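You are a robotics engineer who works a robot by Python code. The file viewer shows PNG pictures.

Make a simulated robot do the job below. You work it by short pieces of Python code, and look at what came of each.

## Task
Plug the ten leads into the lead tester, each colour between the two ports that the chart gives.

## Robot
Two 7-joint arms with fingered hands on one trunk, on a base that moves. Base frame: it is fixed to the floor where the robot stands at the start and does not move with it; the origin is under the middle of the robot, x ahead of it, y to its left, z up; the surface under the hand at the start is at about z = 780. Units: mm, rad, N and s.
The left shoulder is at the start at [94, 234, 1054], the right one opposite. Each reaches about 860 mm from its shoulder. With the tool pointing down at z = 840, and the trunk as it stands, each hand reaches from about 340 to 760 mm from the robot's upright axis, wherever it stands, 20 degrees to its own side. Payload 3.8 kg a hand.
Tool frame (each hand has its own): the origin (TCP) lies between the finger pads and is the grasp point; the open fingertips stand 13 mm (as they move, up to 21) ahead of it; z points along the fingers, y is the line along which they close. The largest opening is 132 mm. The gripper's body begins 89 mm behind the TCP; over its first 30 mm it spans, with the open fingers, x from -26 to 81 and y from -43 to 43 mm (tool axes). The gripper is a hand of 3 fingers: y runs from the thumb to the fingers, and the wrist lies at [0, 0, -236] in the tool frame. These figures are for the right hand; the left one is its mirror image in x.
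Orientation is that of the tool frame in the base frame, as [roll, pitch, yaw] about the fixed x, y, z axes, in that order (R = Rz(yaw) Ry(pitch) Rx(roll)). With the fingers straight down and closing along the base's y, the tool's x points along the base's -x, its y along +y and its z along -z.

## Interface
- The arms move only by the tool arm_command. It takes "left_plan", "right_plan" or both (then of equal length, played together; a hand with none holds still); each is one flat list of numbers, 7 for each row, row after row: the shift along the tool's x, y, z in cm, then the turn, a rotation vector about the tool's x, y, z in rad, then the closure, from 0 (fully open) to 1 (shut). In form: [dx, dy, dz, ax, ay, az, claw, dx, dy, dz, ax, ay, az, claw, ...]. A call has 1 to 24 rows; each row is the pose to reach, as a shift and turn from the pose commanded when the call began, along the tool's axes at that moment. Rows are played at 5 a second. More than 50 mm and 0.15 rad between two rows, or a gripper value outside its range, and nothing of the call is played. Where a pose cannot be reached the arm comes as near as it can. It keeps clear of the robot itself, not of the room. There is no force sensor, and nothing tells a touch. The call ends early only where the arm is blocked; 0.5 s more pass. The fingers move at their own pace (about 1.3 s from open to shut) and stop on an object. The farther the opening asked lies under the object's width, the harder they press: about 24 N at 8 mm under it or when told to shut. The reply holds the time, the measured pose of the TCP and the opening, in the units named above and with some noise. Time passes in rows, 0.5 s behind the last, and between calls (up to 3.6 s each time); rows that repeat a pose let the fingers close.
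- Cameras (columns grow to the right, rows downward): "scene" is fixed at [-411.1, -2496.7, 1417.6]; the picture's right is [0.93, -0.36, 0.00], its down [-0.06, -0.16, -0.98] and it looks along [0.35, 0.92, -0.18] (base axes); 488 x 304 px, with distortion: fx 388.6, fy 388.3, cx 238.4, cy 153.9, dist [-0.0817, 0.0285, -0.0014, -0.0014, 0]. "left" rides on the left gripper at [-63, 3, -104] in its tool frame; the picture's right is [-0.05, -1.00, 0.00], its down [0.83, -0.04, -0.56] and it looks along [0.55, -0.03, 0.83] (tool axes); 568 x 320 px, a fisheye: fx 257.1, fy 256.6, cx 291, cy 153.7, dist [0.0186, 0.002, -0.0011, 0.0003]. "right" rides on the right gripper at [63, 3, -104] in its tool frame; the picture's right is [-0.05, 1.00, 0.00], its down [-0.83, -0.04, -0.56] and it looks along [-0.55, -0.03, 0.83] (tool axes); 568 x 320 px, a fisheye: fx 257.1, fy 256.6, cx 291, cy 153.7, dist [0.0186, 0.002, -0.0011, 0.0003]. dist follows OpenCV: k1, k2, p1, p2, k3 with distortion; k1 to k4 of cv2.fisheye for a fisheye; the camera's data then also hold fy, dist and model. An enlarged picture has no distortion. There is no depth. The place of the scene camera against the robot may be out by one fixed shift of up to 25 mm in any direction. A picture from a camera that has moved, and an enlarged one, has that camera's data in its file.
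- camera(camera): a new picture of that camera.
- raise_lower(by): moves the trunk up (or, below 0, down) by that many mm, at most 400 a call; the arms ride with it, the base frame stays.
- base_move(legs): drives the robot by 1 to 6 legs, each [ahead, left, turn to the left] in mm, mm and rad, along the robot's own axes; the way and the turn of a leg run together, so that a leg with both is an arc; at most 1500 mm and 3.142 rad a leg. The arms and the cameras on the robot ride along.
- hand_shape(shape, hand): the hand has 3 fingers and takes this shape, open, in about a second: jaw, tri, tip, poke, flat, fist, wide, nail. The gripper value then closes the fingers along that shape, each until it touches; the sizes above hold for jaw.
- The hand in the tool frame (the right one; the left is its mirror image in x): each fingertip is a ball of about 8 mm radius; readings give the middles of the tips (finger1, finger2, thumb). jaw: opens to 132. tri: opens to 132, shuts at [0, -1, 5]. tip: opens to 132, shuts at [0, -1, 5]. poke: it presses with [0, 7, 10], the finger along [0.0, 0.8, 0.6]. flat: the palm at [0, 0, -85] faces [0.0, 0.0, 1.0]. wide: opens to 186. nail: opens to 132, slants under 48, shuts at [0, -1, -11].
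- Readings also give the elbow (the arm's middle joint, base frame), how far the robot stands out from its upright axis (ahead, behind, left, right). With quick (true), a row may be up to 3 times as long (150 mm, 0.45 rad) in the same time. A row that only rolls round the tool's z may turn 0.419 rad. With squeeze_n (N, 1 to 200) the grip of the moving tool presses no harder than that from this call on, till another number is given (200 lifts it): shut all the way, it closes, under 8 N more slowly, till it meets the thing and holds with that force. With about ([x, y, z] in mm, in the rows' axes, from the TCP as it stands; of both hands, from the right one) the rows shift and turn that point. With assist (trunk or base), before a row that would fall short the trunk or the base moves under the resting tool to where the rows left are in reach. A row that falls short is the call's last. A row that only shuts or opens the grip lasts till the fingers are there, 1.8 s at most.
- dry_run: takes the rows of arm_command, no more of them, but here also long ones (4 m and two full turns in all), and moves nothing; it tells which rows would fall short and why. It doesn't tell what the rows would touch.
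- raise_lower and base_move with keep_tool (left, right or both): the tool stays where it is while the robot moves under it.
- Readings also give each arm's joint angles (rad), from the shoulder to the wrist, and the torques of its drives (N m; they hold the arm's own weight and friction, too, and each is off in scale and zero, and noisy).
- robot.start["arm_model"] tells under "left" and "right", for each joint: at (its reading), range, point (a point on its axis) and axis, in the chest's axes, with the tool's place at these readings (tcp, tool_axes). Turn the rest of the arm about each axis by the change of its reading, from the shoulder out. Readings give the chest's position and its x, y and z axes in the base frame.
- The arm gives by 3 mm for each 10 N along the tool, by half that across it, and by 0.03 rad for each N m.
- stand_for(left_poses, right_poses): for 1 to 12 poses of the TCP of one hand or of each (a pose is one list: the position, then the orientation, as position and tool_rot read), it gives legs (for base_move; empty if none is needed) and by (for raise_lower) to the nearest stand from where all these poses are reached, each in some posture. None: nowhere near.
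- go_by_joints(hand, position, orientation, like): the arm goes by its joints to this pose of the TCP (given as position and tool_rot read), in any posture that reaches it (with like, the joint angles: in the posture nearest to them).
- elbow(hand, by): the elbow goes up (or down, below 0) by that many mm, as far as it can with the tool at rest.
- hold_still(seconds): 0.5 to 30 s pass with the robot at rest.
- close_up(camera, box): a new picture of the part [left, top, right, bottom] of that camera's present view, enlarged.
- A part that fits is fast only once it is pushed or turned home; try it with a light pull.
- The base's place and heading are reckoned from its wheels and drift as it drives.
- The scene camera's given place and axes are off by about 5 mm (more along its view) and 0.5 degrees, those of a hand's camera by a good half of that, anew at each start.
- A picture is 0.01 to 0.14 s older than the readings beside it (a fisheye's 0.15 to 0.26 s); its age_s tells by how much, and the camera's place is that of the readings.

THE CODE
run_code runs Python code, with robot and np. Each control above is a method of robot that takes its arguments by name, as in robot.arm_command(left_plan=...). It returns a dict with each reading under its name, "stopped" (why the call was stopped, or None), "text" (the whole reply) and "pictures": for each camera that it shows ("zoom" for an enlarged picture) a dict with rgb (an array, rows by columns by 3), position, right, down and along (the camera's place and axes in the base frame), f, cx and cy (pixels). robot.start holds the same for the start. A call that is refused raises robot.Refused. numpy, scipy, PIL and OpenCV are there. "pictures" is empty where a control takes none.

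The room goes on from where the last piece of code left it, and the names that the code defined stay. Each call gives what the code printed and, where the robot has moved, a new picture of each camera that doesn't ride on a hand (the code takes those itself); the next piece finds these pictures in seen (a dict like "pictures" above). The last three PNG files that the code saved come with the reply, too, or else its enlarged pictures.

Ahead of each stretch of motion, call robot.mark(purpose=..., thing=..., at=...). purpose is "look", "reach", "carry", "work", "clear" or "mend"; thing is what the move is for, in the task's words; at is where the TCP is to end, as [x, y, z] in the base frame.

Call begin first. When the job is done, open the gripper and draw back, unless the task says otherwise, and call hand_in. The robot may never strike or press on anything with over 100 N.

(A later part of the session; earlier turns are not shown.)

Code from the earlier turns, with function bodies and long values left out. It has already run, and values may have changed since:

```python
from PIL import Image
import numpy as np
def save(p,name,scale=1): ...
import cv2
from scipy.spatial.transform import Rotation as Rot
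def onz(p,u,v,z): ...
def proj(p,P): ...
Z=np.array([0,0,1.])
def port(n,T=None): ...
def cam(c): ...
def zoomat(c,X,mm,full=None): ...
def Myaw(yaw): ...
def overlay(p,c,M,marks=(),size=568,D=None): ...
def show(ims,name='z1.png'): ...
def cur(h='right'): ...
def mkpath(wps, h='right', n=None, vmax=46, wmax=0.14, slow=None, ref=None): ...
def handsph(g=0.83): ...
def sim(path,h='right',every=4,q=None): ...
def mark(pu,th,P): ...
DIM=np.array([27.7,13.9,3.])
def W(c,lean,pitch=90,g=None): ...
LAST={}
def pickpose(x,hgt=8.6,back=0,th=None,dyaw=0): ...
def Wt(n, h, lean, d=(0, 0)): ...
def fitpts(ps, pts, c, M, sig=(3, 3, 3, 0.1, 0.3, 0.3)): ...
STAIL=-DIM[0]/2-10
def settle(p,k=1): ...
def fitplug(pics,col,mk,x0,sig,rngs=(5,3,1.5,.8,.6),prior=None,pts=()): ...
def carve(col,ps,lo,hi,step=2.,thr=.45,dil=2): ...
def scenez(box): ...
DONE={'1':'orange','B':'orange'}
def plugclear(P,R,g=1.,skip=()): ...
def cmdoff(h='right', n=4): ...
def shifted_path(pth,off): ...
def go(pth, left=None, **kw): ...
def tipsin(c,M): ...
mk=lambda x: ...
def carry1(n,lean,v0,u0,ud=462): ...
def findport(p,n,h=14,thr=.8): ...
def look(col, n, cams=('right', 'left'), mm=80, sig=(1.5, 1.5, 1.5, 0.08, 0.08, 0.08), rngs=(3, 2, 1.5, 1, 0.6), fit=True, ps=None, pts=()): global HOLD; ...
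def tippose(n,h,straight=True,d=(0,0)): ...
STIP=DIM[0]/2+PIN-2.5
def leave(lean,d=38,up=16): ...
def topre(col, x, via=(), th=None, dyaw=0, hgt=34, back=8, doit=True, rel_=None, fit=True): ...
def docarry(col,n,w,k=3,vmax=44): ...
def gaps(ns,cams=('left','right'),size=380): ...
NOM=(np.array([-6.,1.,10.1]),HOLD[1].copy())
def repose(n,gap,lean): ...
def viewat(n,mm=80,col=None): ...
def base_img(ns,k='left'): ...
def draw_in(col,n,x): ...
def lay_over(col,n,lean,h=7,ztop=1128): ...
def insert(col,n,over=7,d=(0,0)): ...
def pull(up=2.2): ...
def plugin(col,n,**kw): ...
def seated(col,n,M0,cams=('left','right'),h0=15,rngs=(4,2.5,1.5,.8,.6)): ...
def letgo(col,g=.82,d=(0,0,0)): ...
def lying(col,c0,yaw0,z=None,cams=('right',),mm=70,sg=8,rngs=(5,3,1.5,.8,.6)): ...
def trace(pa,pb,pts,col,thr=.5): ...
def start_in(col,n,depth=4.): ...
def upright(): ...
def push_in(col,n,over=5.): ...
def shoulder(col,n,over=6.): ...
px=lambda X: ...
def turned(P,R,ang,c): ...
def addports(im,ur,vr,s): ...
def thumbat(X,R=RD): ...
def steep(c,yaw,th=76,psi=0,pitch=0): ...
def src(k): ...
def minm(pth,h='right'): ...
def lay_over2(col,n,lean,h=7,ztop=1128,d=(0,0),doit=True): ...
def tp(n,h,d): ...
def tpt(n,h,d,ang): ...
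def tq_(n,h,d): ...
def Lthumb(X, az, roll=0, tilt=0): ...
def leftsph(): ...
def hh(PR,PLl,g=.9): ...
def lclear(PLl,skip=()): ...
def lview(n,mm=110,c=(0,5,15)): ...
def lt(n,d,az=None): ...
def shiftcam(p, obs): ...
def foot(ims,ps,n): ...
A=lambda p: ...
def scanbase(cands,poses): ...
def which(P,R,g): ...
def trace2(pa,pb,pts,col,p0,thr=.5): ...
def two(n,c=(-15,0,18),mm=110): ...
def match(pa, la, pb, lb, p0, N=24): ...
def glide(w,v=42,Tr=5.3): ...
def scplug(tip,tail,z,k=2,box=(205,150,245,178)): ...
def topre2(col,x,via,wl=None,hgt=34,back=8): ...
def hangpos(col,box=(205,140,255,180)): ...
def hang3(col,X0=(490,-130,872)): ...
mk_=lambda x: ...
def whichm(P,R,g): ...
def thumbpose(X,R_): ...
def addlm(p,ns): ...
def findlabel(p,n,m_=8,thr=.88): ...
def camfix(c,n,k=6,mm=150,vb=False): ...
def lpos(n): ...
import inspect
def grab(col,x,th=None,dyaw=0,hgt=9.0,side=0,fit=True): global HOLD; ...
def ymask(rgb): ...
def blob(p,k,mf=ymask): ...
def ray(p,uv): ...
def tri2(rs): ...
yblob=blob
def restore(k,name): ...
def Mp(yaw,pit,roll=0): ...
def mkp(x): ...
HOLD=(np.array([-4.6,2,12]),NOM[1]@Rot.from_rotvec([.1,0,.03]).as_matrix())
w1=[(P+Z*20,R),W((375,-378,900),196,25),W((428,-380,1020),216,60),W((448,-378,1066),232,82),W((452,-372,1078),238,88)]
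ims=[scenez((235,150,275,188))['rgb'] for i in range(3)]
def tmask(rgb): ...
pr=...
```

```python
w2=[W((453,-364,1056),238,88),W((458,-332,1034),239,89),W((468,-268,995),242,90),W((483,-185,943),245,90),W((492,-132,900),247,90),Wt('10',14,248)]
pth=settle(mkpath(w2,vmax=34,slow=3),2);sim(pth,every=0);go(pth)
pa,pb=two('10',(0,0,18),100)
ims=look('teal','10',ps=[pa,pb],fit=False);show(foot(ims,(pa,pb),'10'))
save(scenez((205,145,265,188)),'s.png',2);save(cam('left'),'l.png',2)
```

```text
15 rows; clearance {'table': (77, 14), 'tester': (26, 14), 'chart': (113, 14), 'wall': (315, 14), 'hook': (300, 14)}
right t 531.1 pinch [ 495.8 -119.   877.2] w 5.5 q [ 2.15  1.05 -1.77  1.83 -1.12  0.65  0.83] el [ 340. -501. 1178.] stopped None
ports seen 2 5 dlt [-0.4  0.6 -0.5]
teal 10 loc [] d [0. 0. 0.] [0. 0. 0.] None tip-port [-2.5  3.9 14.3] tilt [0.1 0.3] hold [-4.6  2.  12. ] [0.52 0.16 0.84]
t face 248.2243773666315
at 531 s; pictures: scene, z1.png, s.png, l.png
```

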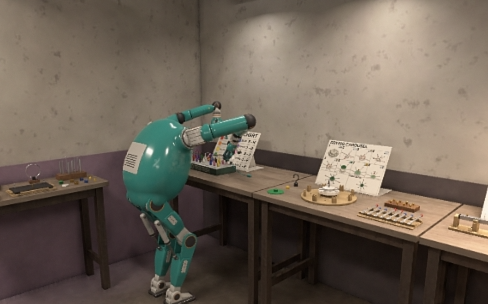

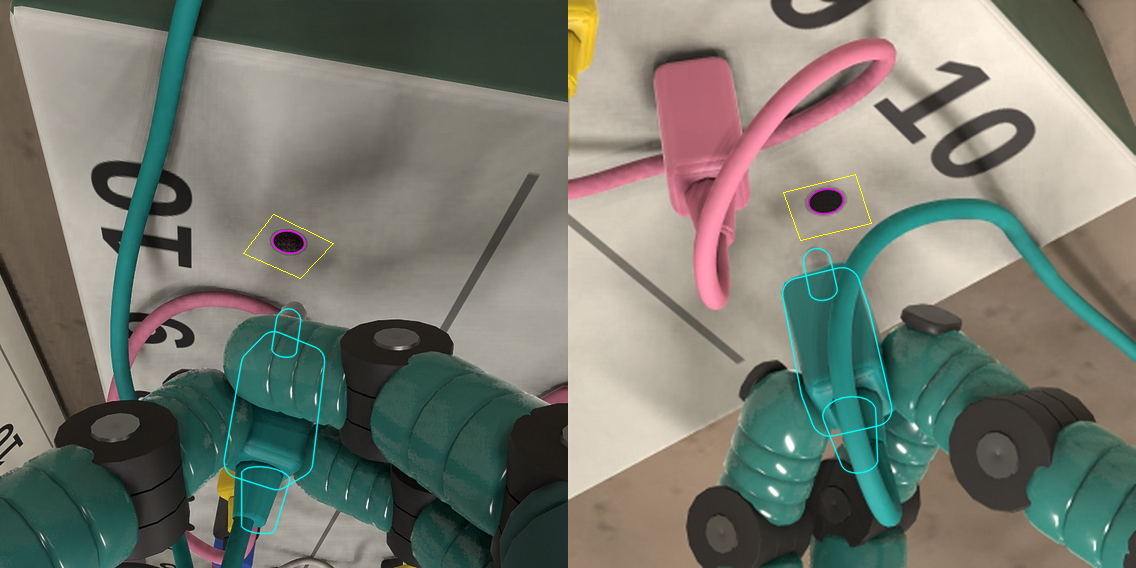

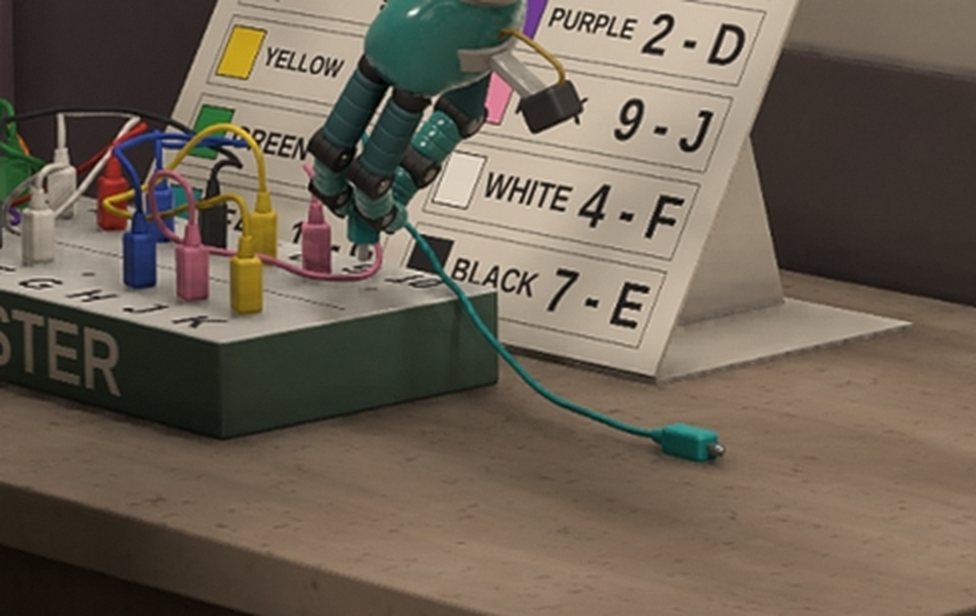

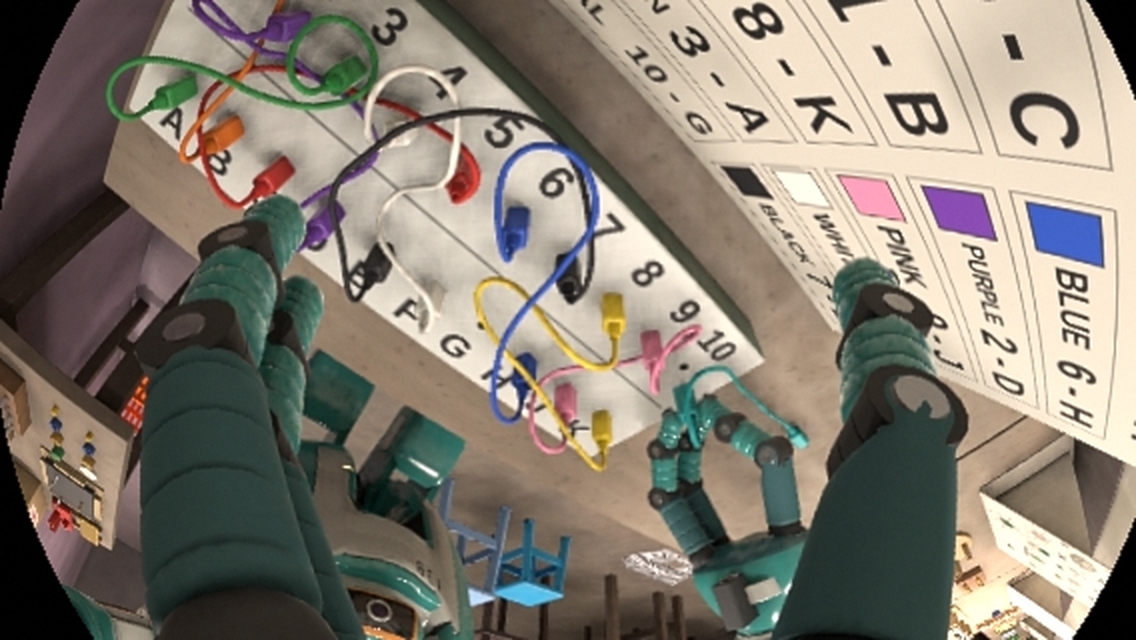

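```python
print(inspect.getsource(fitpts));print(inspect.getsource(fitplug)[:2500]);print(STIP,STAIL);print(cmdoff(n=2))
pa,pb=two('10',(0,0,30),64)
P,R=cur();c_,M_=P+R@HOLD[0]+LAST['dlt'],R@HOLD[1]
gam=lambda a:(255*(a/255.)**.7).astype(np.uint8)
Image.fromarray(np.vstack([np.hstack([gam(pa['rgb']),gam(pb['rgb'])]),np.hstack([overlay(pa,c_,M_),overlay(pb,c_,M_)])])).save('z.png')
```

```text
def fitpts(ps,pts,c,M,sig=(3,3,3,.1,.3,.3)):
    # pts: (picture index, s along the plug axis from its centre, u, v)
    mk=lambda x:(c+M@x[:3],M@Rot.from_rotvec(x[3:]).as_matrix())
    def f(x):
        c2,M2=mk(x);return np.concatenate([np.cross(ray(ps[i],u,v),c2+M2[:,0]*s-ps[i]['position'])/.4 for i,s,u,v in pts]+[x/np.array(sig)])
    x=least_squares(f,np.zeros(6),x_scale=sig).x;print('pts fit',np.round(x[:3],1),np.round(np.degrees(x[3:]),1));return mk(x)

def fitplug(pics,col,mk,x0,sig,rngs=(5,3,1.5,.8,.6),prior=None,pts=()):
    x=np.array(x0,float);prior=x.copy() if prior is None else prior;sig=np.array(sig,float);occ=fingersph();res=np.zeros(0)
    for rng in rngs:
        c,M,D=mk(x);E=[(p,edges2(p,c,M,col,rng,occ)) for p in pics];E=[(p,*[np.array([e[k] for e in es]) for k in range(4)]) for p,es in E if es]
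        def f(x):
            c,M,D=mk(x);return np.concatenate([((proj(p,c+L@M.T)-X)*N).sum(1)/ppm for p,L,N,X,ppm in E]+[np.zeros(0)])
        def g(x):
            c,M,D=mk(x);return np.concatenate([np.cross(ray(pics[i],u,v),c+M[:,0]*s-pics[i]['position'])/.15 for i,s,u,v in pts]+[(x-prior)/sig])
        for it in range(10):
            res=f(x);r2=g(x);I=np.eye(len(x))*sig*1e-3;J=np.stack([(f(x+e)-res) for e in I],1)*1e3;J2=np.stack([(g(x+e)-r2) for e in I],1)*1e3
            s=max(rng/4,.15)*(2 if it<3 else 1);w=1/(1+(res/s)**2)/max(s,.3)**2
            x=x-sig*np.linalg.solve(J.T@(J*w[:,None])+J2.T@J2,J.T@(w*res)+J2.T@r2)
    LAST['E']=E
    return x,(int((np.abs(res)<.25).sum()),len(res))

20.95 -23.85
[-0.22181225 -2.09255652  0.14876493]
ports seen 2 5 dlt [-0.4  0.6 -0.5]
at 531 s; pictures: scene, z.png
```

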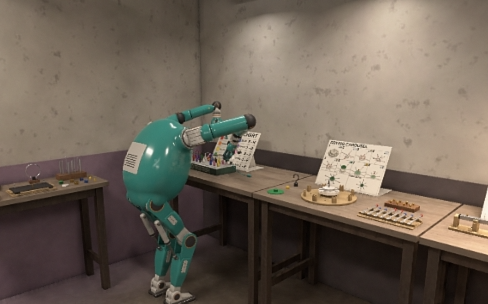

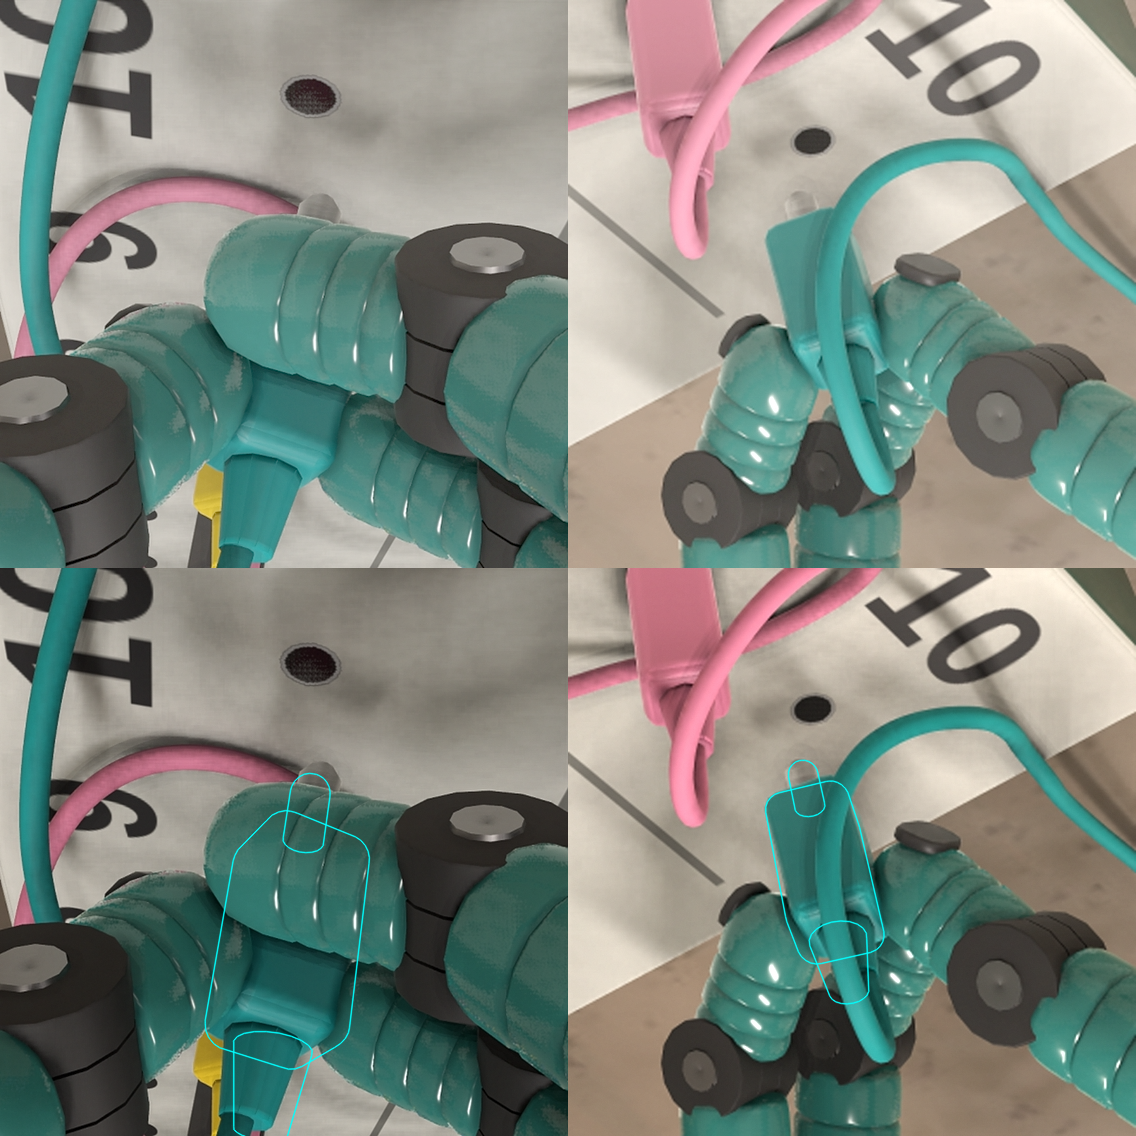

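```python
pts=[(0,STIP,319,214),(1,STIP,234,207),(0,STAIL,246,553)]
c_,M_=fitpts([pa,pb],pts+[(1,STAIL,291,412)],c_,M_,sig=(3,3,3,.1,.15,.15))
HOLD=(R.T@(c_-P-LAST['dlt']),R.T@M_)
ims=look('teal','10',ps=[pa,pb],sig=(1,1,1,.1,.04,.04),rngs=(1,.6,.6),pts=pts[:2]);show(foot(ims,(pa,pb),'10'));tipsin(P+R@HOLD[0],R@HOLD[1])
```

```text
pts fit [1.  0.7 0.4] [ 0.  -2.5 -2.7]
teal 10 loc [] d [ 0.1 -0.1 -0. ] [ 2.1 -0.1 -0.1] (75, 99) tip-port [-3.6  2.7 13.2] tilt [-3.4 -1.1] hold [-3.5  1.9 12.6] [0.53 0.22 0.82]
t face 246.21933654827723
tips in plug frame (a,side,top): [[-0.1, 8.8, 16.1], [-8.2, -12.4, 4.2], [-7.6, 12.2, 1.2]]
at 531 s; pictures: z1.png
```

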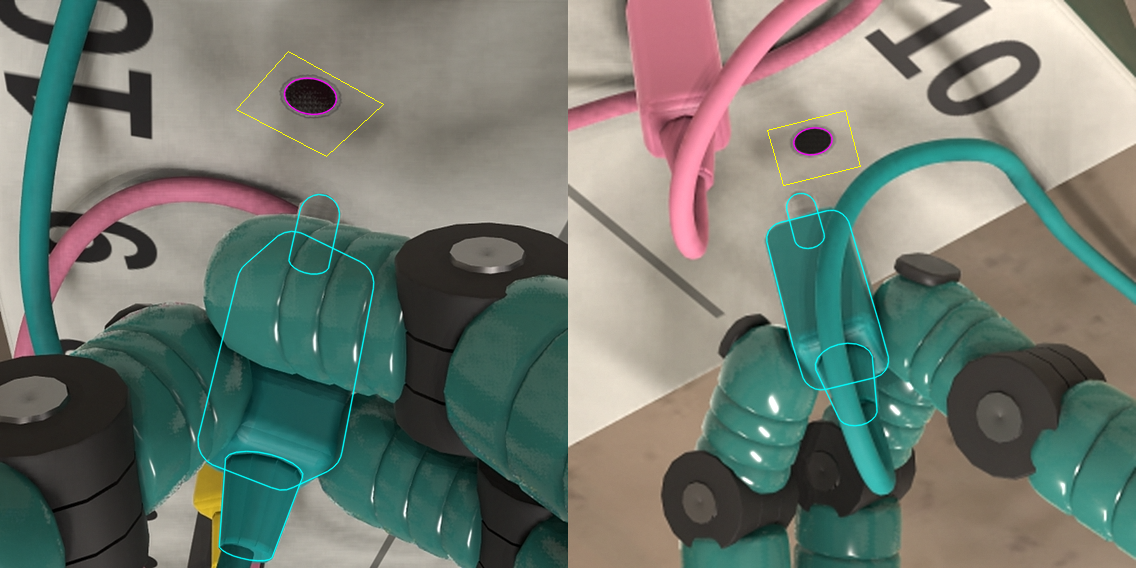

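```python
ims=start_in('teal','10',depth=4.5);show(ims)
```

```text
right t 533.2 pinch [ 495.8 -124.1  860.3] w 5.2 q [ 2.13  1.07 -1.81  1.87 -1.22  0.55  0.86] el [ 336. -508. 1173.] stopped None
start: lag [-1.7 -1.8  0.7] F [ 0.  -1.1  3.8]
teal 10 [(4, [-0.4, -0.6, 0.4]), (1, [0.3, 0.1, -0.1])] gap 7.78 off [-0.5  0.1] tilt [0.8 4.4] (83, 106)
tips in plug frame (a,side,top): [[-2.7, 12.5, 16.4], [-6.9, -12.2, 5.1], [-6.5, 13.0, 2.2]]
at 533 s; pictures: scene, z1.png
```

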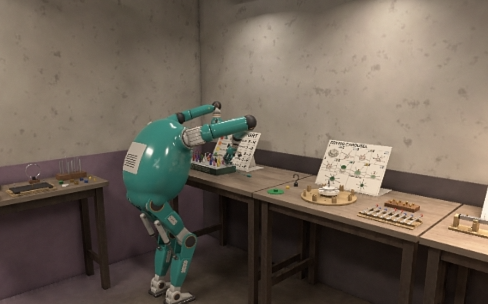

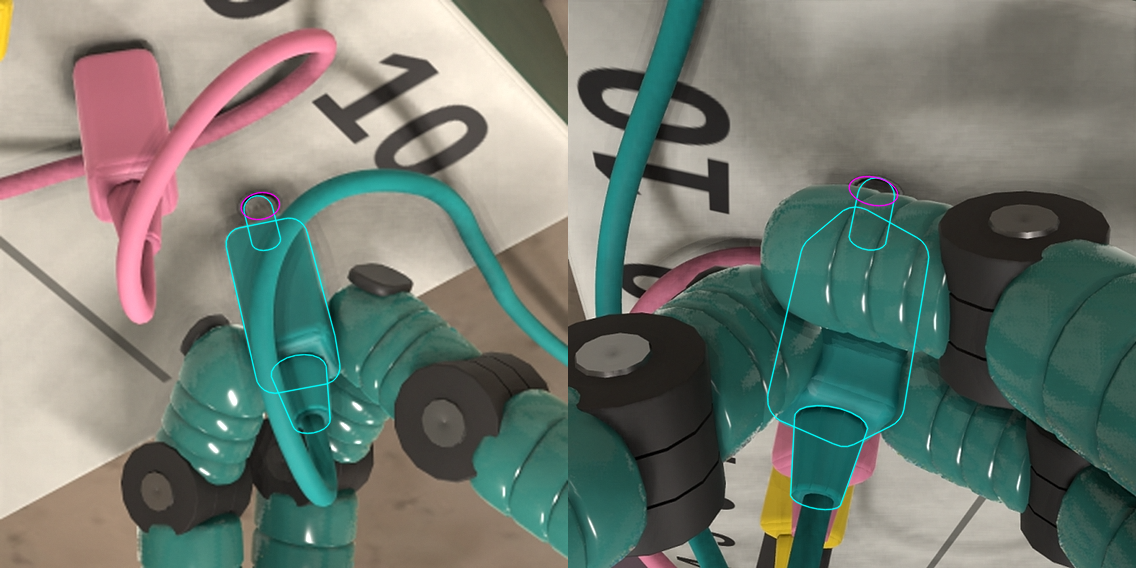

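```python
ims=push_in('teal','10',over=6.5);show(ims)
```

```text
e [0.4 2.2 0. ] off [ 1.2  0.  -0.4]
right t 534.9 pinch [ 497.3 -121.2  852.5] w 5.3 q [ 2.11  1.05 -1.82  1.86 -1.24  0.53  0.87] el [ 341. -504. 1167.] stopped None
F [-0.2 -2.5 12.6]
teal 10 [(3, [-0.5, -0.4, 0.4]), (1, [-0.3, 0.4, 1.0])] gap 0.10 off [-0.5  0.2] tilt [-0.6 -0.6] (85, 100)
tips in plug frame (a,side,top): [[-2.6, 13.3, 14.0], [-7.6, -12.4, 3.6], [-8.5, 11.4, 1.8]]
at 535 s; pictures: scene, z1.png
```

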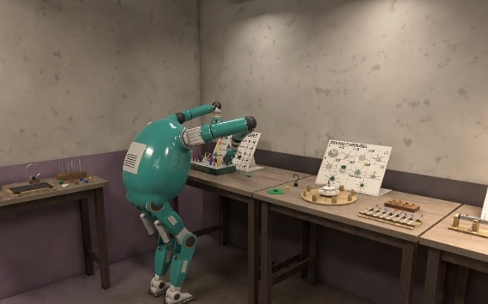

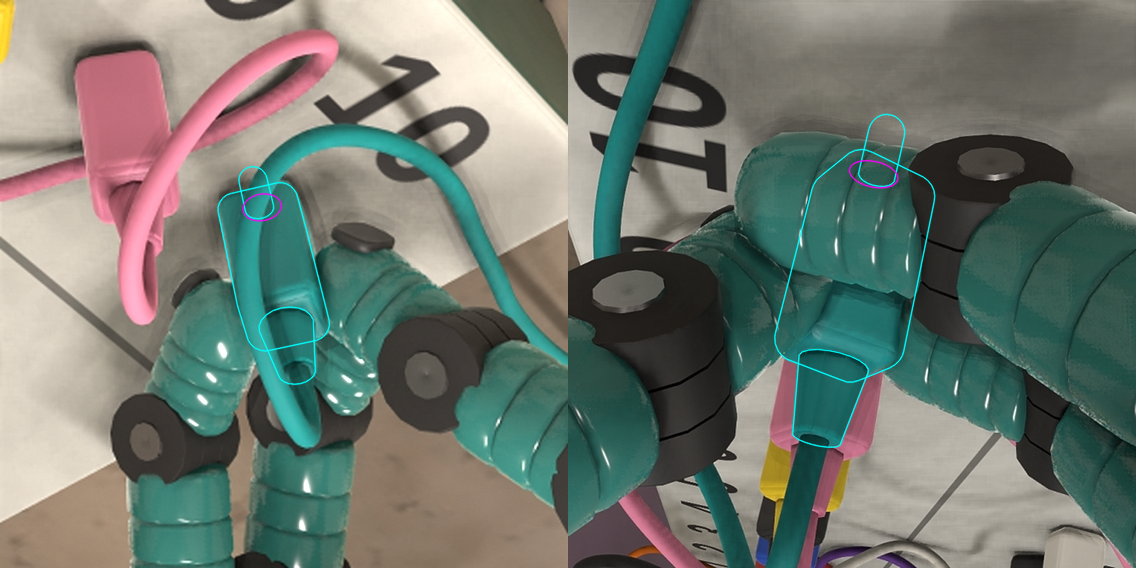

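```python
DONE['10']='teal'
g=camfix('left','G',14)[0];p=g(zoomat('left',[495,-345,787],120))
b=yblob(p,17,tmask);c0=onz(p,b[0],b[1],787.4);print(c0)
x2,q=fitplug([p],'teal',lambda x:(x[:3],Myaw(x[3]),DIM),np.array([c0[0],c0[1],787.4,265.]),np.array([6,6,.3,12]),(5,3,1.5,.8));print(np.round(x2,1),q)
show([overlay(p,x2[:3],Myaw(x2[3])),cv2.resize(scenez((240,168,256,178))['rgb'],(900,568))])
for dy in(-8,0,8): P_,R_=pickpose(x2,9,0,None,dy);print(dy,whichm(P_,R_,.85),plugclear(P_,R_,.85),np.round(P_+R_@[0,0,-236]),hh((P_,R_),cur('left')))
```

```text
[ 507.15066259 -324.19949611  787.4       ]
[ 507.8 -328.8  787.4  258.4] (22, 62)
-8 (np.float64(25.5), 41, np.float64(1.0)) (47, '10') [ 577. -136.  925.] (np.float64(132.6), 44, 24)
0 (np.float64(22.5), 41, np.float64(1.0)) (27, '10') [ 551. -128.  925.] (np.float64(134.4), 44, 24)
8 (np.float64(21.4), 41, np.float64(1.0)) (11, '10') [ 523. -124.  925.] (np.float64(143.6), 44, 24)
at 535 s; pictures: z1.png
```

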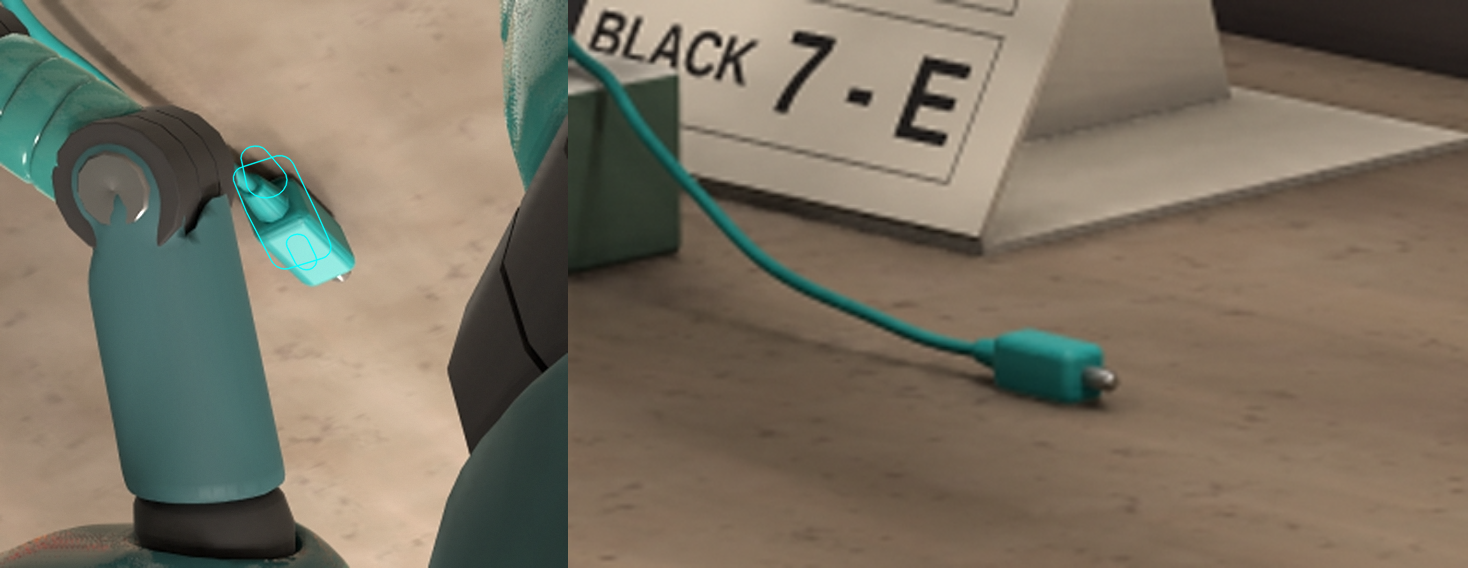

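```python
c0=onz(p,300,230,787.4)
x2,q=fitplug([p],'teal',lambda x:(x[:3],Myaw(x[3]),DIM),np.array([c0[0],c0[1],787.4,263.]),np.array([6,6,.3,12]),(3,1.5,.8));print(np.round(x2,1),q)
im0=overlay(p,x2[:3],Myaw(x2[3]))
if q[0]>.7*q[1]:
    letgo('teal')
    via=[leave(248,34,20),W((488,-215,905),252,74),W((503,-295,892),258,36)]
    x,ims=topre('teal',x2,via)
    show([im0]+ims);save(cam('left'),'l.png',2)
else: show([im0])
```

```text
[ 507.2 -338.6  787.3  270. ] (85, 94)
right t 536.8 pinch [ 497.2 -120.9  853. ] w 24.9 q [ 2.12  1.05 -1.82  1.86 -1.24  0.54  0.87] el [ 342. -502. 1173.] stopped None
17 rows; clearance {'table': (26, 16), 'tester': (11, 0), 'chart': (81, 16), 'wall': (290, 10), 'hook': (318, 0)}
every row is in reach
right t 540.3 pinch [ 506.8 -325.9  815.9] w 23.3 q [ 2.25  0.4  -2.27  1.36 -1.38  1.68  0.87] el [ 381. -299. 1155.] stopped None
teal [ 506.  -337.1  787.2  270.7] (72, 102)
at 540 s; pictures: scene, z1.png, l.png
```

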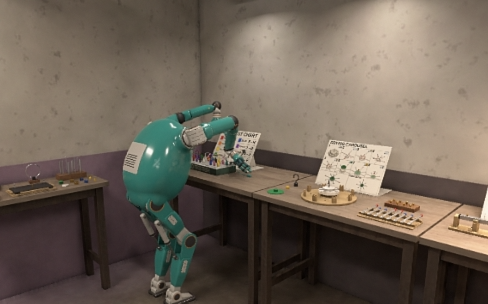

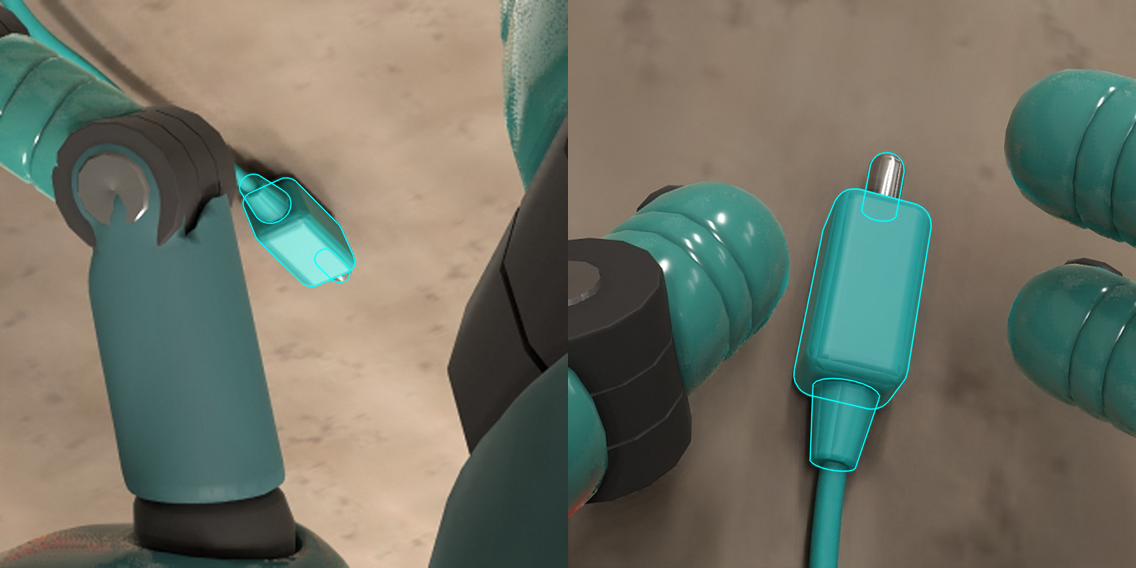

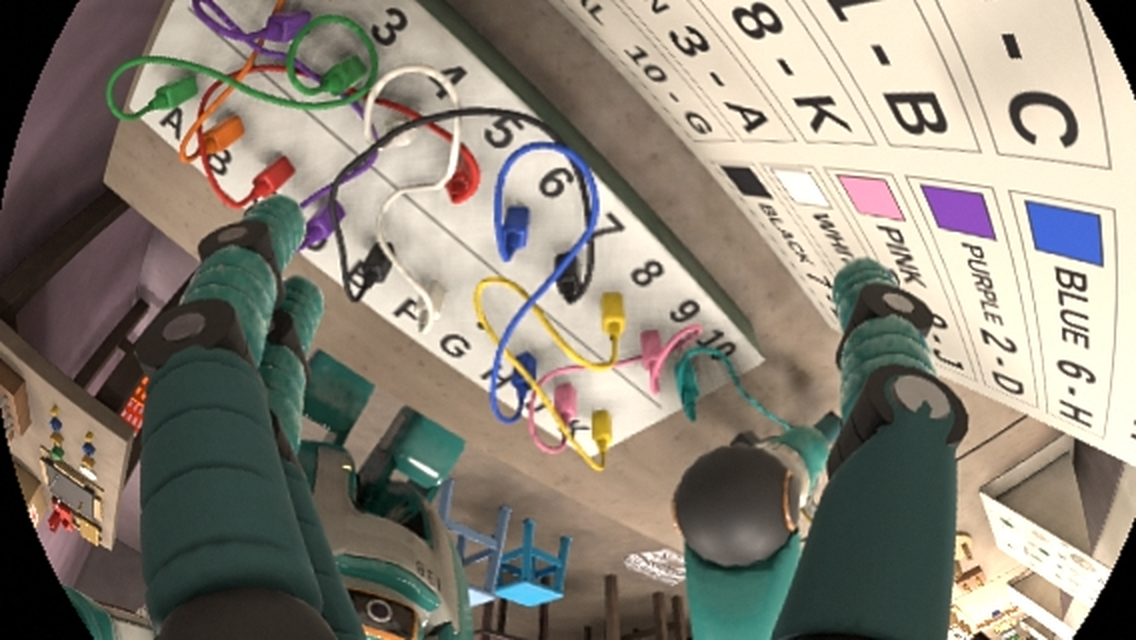

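```python
print(plugclear(*pickpose(x,9,0,None,-7),.85),whichm(*pickpose(x,9,0,None,-7),.85))
ims=grab('teal',x,dyaw=-7,fit=False);show(ims);print(LAST['gripok'],np.round(HOLD[0],1))
gL=camfix('left','G',14)[0];pLG=gL(zoomat('left',port('G')+[15,0,35],150));pSG=scenez((200,152,220,166));pSG['position']=pSG['position']+[1.6,-1.3,3.15]
save(pLG,'l.png',1.6);save(pSG,'s.png',2)
```

```text
(18, '10') (np.float64(24.9), 41, np.float64(0.8))
right t 541.4 pinch [ 505.9 -331.3  791.9] w 20.0 q [ 2.17  0.38 -2.27  1.23 -1.34  1.7   0.88] el [ 385. -305. 1130.] stopped None
err [ 0.   1.2 -2.7]
right t 543.1 pinch [ 506.6 -330.3  790.5] w 9.9 q [ 2.16  0.37 -2.27  1.22 -1.34  1.7   0.88] el [ 385. -302. 1125.] stopped None
[[12.3, 5.3, 2.2], [-12.5, 14.1, 5.0], [-0.4, -9.6, 1.2]] gap 10.9
teal shift(a,side,top) [-0. -0.  0.] rot deg [0. 0. 0.] (3, 42)
tips in plug frame (a,side,top): [[1.9, 4.7, 20.1], [-8.9, -12.9, 3.5], [-7.0, 13.9, 5.2]]
True [-5.5  1.5 12.1]
at 543 s; pictures: scene, z1.png, l.png, s.png
```

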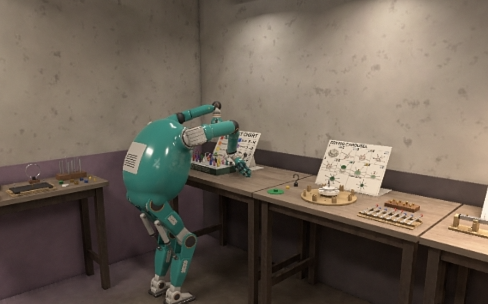

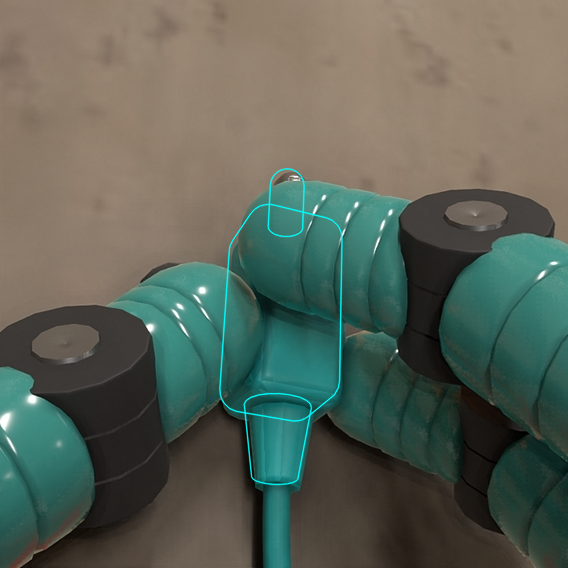

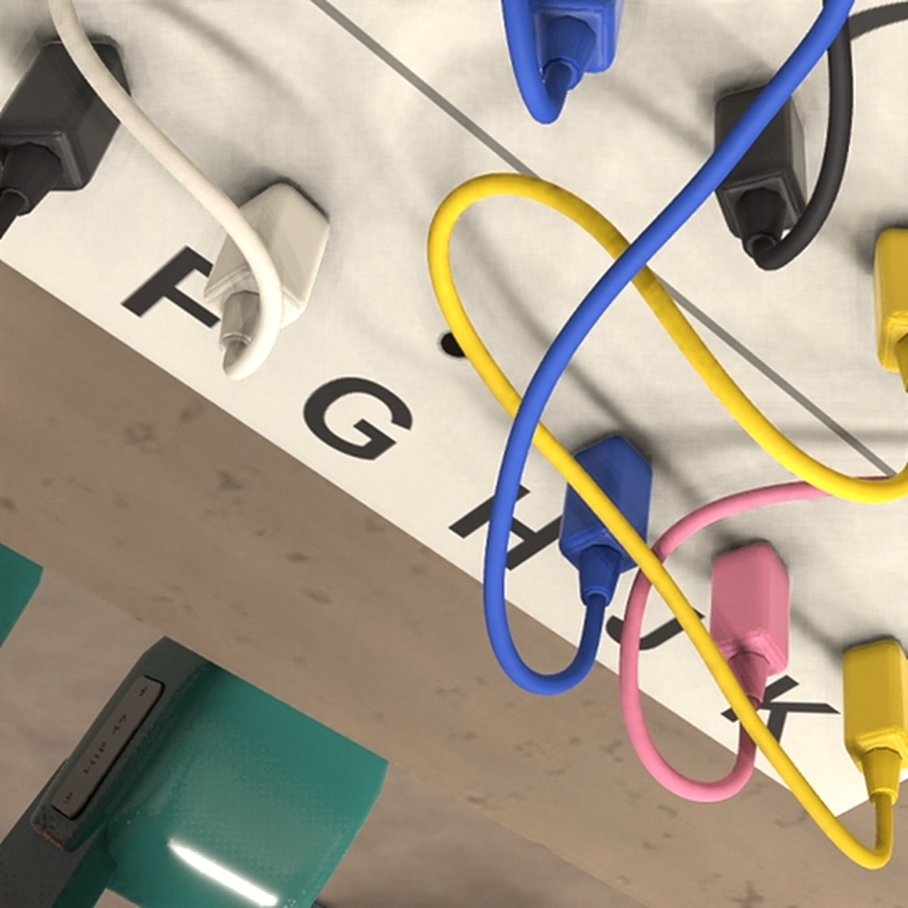

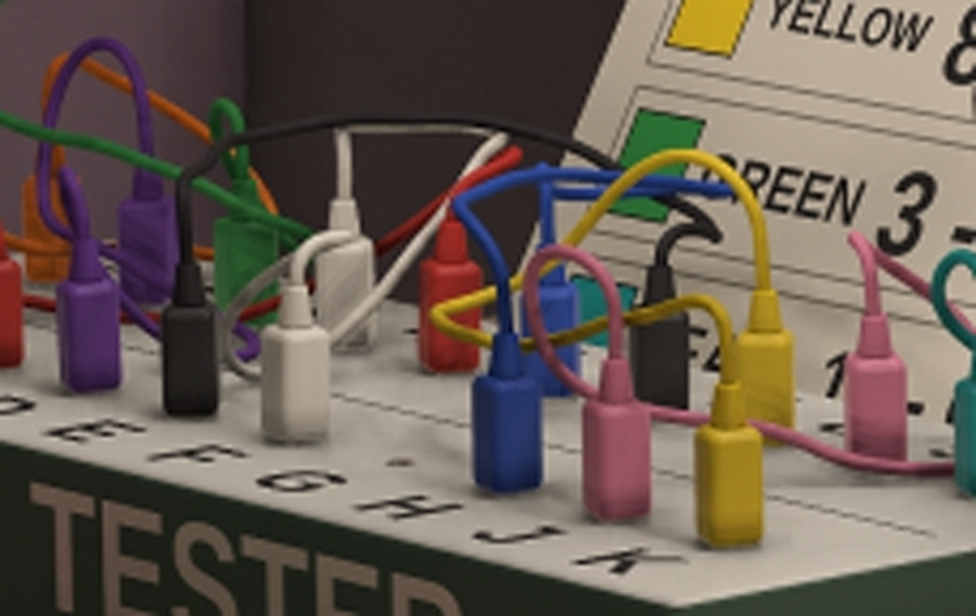

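```python
uvG=proj(pSG,port('G'));print(uvG*2);dS=np.array([400,463])/2-np.ravel(uvG)
def strand(Lp,Sp):
    Sp=np.array(Sp,float)/2-dS;t=np.linspace(0,len(Sp)-1,200);S_=np.stack([np.interp(t,np.arange(len(Sp)),Sp[:,k]) for k in(0,1)],1);out=[]
    for u,v in Lp:
        zs=np.arange(833,935,.5);X=np.array([onz(pLG,u/1.6,v/1.6,z) for z in zs]);U=proj(pSG,X);d=np.linalg.norm(U[:,None]-S_[None],axis=2).min(1);i=d.argmin();out.append(X[i]);print(np.round(X[i]-port('G')),round(d[i],1))
    return np.array(out)
print('yellow');YS=strand([(500,183),(450,210),(437,255),(460,335),(520,415),(600,510),(680,610)],[(490,295),(455,305),(437,318),(450,333),(480,342),(520,343),(570,335),(620,320),(690,300)])
print('blue');BS=strand([(690,190),(620,275),(550,370),(510,480),(495,580),(510,665),(550,686)],[(700,187),(620,178),(550,175),(500,183),(465,200),(468,220),(490,260)])
HOLD=(np.array([-4.6,2,12]),NOM[1]@Rot.from_rotvec([.1,0,.03]).as_matrix())
def sclear(P,R,X):
    S=handsph(.9).copy();S[:4,1]-=np.linspace(18,11,4);S[4:8,1]-=np.linspace(11,3,4);Y=S[:,:3]@R.T+P;t=np.linspace(0,len(X)-1,60);Xq=np.stack([np.interp(t,np.arange(len(X)),X[:,k]) for k in range(3)],1)
    D=np.linalg.norm(Y[:,None]-Xq[None],axis=2)-S[:,3][:,None]-2;return round(D.min()),int(D.min(1).argmin())
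for ln in(208,215,222,229,236):
    print(ln,plugclear(*Wt('G',-9.6,ln)),plugclear(*Wt('G',-9.6,ln),.85),[(sclear(*Wt('G',h,ln),YS),sclear(*Wt('G',h,ln),BS)) for h in(40,15,-9)])
```

```text
[400.20407447 461.57394962]
yellow
[47. 28. 20.] 0.2
[39. 31. 23.] 0.1
[33. 28. 28.] 0.4
[24. 15. 30.] 0.3
[18. -5. 29.] 0.1
[ 13. -30.  32.] 0.3
[ 10. -55.  38.] 0.6
blue
[89. 23. 56.] 0.3
[73. 20. 59.] 0.4
[53. 16. 62.] 0.2
[24. -1. 52.] 0.2
[14. -8. 64.] 0.1
[  4. -22.  68.] 0.7
[ -3. -36.  60.] 0.3
208 (2, 'H') (2, 'H') [((26, 0), (-5, 24)), ((6, 24), (-3, 27)), ((-6, 26), (4, 30))]
215 (5, 'H') (5, 'H') [((25, 0), (-5, 24)), ((6, 24), (0, 26)), ((-8, 26), (8, 29))]
222 (6, 'H') (8, 'H') [((24, 0), (-4, 24)), ((6, 24), (0, 26)), ((-8, 25), (11, 29))]
229 (5, 'H') (11, 'H') [((23, 0), (-4, 24)), ((5, 0), (1, 26)), ((-8, 25), (13, 29))]
236 (3, 'H') (12, 'H') [((22, 0), (-4, 0)), ((3, 0), (0, 25)), ((-8, 25), (11, 27))]
at 543 s; pictures: none, as the robot has not moved
```

```python
P,R=cur()
w=[(P+Z*22,R),W((498,-282,885),262,16),W((474,-180,980),254,50),W((438,-70,1005),240,78),W((412,-4,962),229,89),Wt('G',60,226,(-3,1)),Wt('G',42,226)]
pth=settle(mkpath(w,vmax=44,wmax=.145,slow=3),2);sim(pth,every=4);m=min(hh(a,cur('left'))[0] for a in pth);print(m,[plugclear(*a)[0] for a in pth])
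if m>70:
    ok=docarry('teal','G',w)
    pa,pb=two('G',(0,0,32),120)
    ims=look('teal','G',ps=[pa,pb],fit=False);show(foot(ims,(pa,pb),'G'))
    save(scenez((195,140,245,175)),'s.png',2);save(cam('left'),'l.png',2)
```

```text
3 [ 2.43  0.62 -2.05  1.46 -1.17  1.66  0.91] e0 m0.35 [ 363. -354. 1233.]
7 [ 2.47  0.86 -1.73  1.63 -1.07  1.47  1.13] e0 m0.50 [ 339. -423. 1262.]
11 [ 2.42  0.9  -1.53  1.97 -1.36  1.06  1.83] e0 m0.54 [ 340. -436. 1254.]
15 [ 2.24  0.75 -1.58  2.07 -1.85  0.88  2.2 ] e0 m0.44 [ 372. -402. 1195.]
19 [ 2.15  0.74 -1.52  2.06 -1.9   0.93  2.18] e0 m0.45 [ 378. -406. 1168.]
20 rows; clearance {'table': (23, 0), 'tester': (47, 0), 'chart': (79, 0), 'wall': (285, 0), 'hook': (322, 0)}
133.1 [38, 74, 99, 99, 99, 99, 99, 99, 99, 99, 99, 99, 97, 67, 46, 34, 27, 23, 23, 23]
20 rows; clearance {'table': (23, 0), 'tester': (47, 0), 'chart': (79, 0), 'wall': (285, 0), 'hook': (322, 0)}
every row is in reach
right t 547.2 pinch [415.9   4.  904.5] w 5.6 q [ 2.52  0.68 -1.94  2.06 -1.84  0.55  2.34] el [ 348. -368. 1271.] stopped None
ports seen 3 4 dlt [0.1 1.4 0.4]
teal G loc [] d [0. 0. 0.] [0. 0. 0.] None tip-port [-0.8  2.  42.5] tilt [0. 0.] hold [-4.6  2.  12. ] [0.52 0.16 0.84]
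t face 226.31267743432687
at 547 s; pictures: scene, z1.png, s.png, l.png
```

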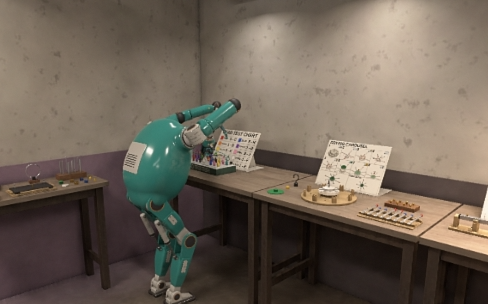

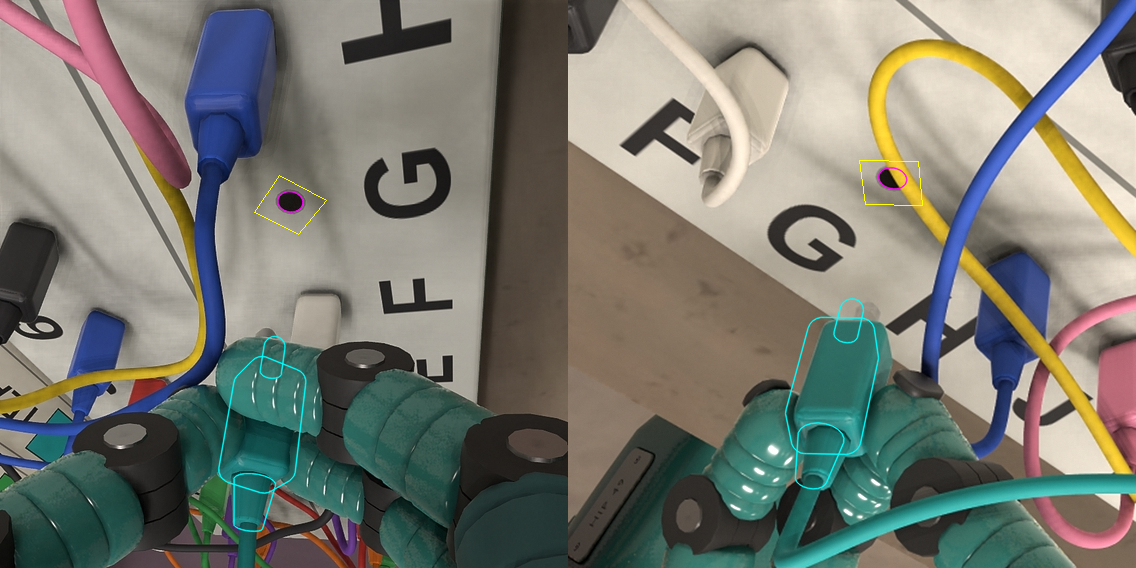

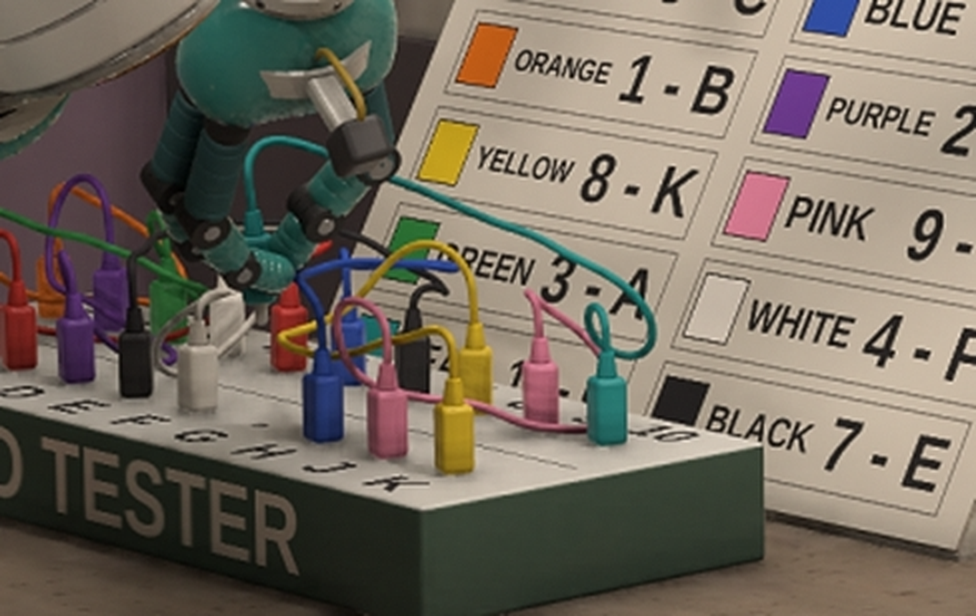

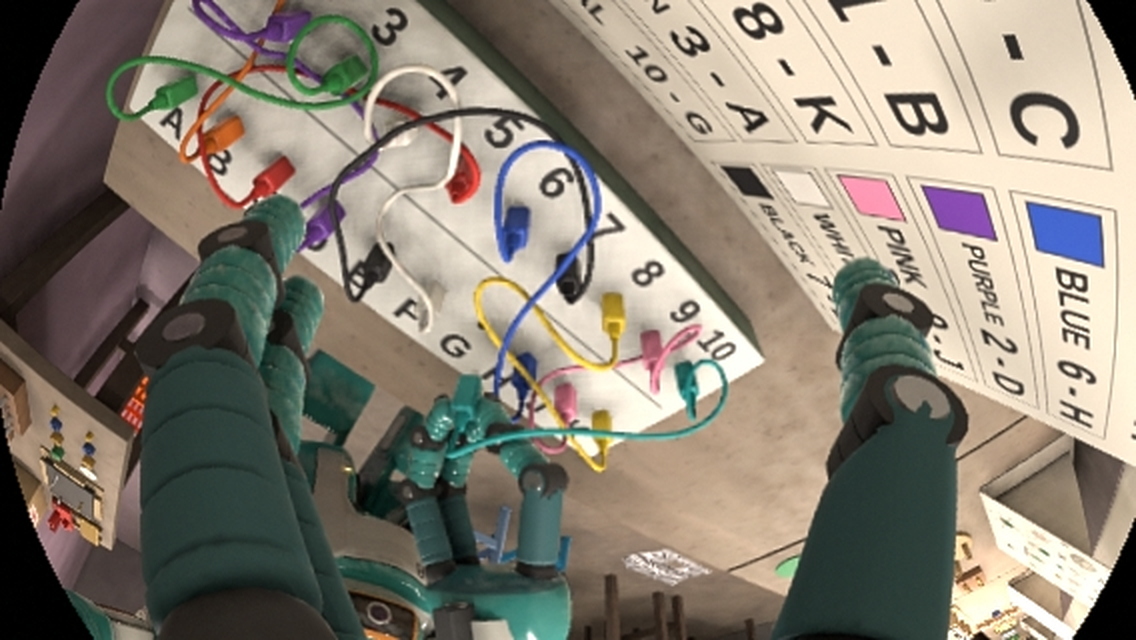

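```python
pa,pb=two('G',(0,0,62),60)
P,R=cur();c_,M_=P+R@HOLD[0]+LAST['dlt'],R@HOLD[1]
Image.fromarray(np.vstack([np.hstack([gam(pa['rgb']),gam(pb['rgb'])]),np.hstack([overlay(pa,c_,M_),overlay(pb,c_,M_)])])).save('z.png')
```

```text
ports seen 3 4 dlt [0.1 1.4 0.4]
at 547 s; pictures: z.png
```

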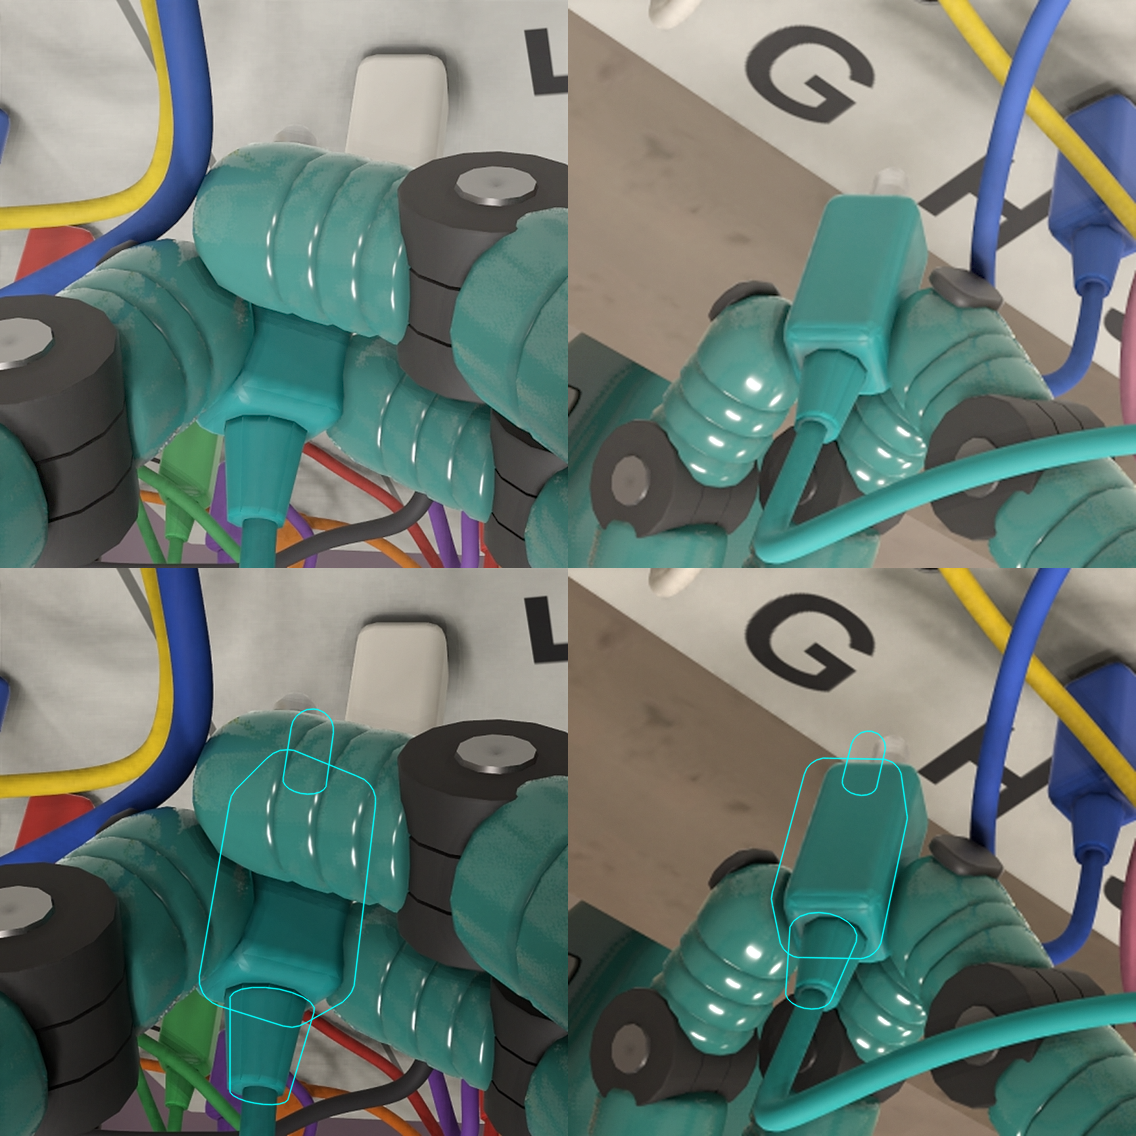

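```python
pts=[(0,STIP,295,148),(1,STIP,324,185),(0,STAIL,256,516),(1,STAIL,248,425)]
c_,M_=fitpts([pa,pb],pts,c_,M_,sig=(3,3,3,.1,.15,.15))
HOLD=(R.T@(c_-P-LAST['dlt']),R.T@M_)
ims=look('teal','G',ps=[pa,pb],sig=(1,1,1,.15,.04,.04),rngs=(1.5,1,.6,.6),pts=pts[:2]);show(ims);tipsin(P+R@HOLD[0],R@HOLD[1])
print(plugclear(*tippose('G',-9.6)),plugclear(*tippose('G',10)),np.round(cmdoff(n=2),1))
```

```text
pts fit [0.5 2.  1. ] [ 0.  -0.8  3. ]
teal G loc [] d [-0.3  0.2  0.3] [-1.6  0.7 -0.2] (98, 114) tip-port [ 0.7 -1.3 42.3] tilt [ 2. -2.] hold [-2.6  0.7 11.2] [0.54 0.12 0.83]
tips in plug frame (a,side,top): [[1.0, 5.8, 16.2], [-7.9, -15.3, 1.4], [-7.6, 11.5, 1.9]]
(6, 'H') (8, 'H') [-0.6 -0.4 -0.3]
at 547 s; pictures: scene, z1.png
```

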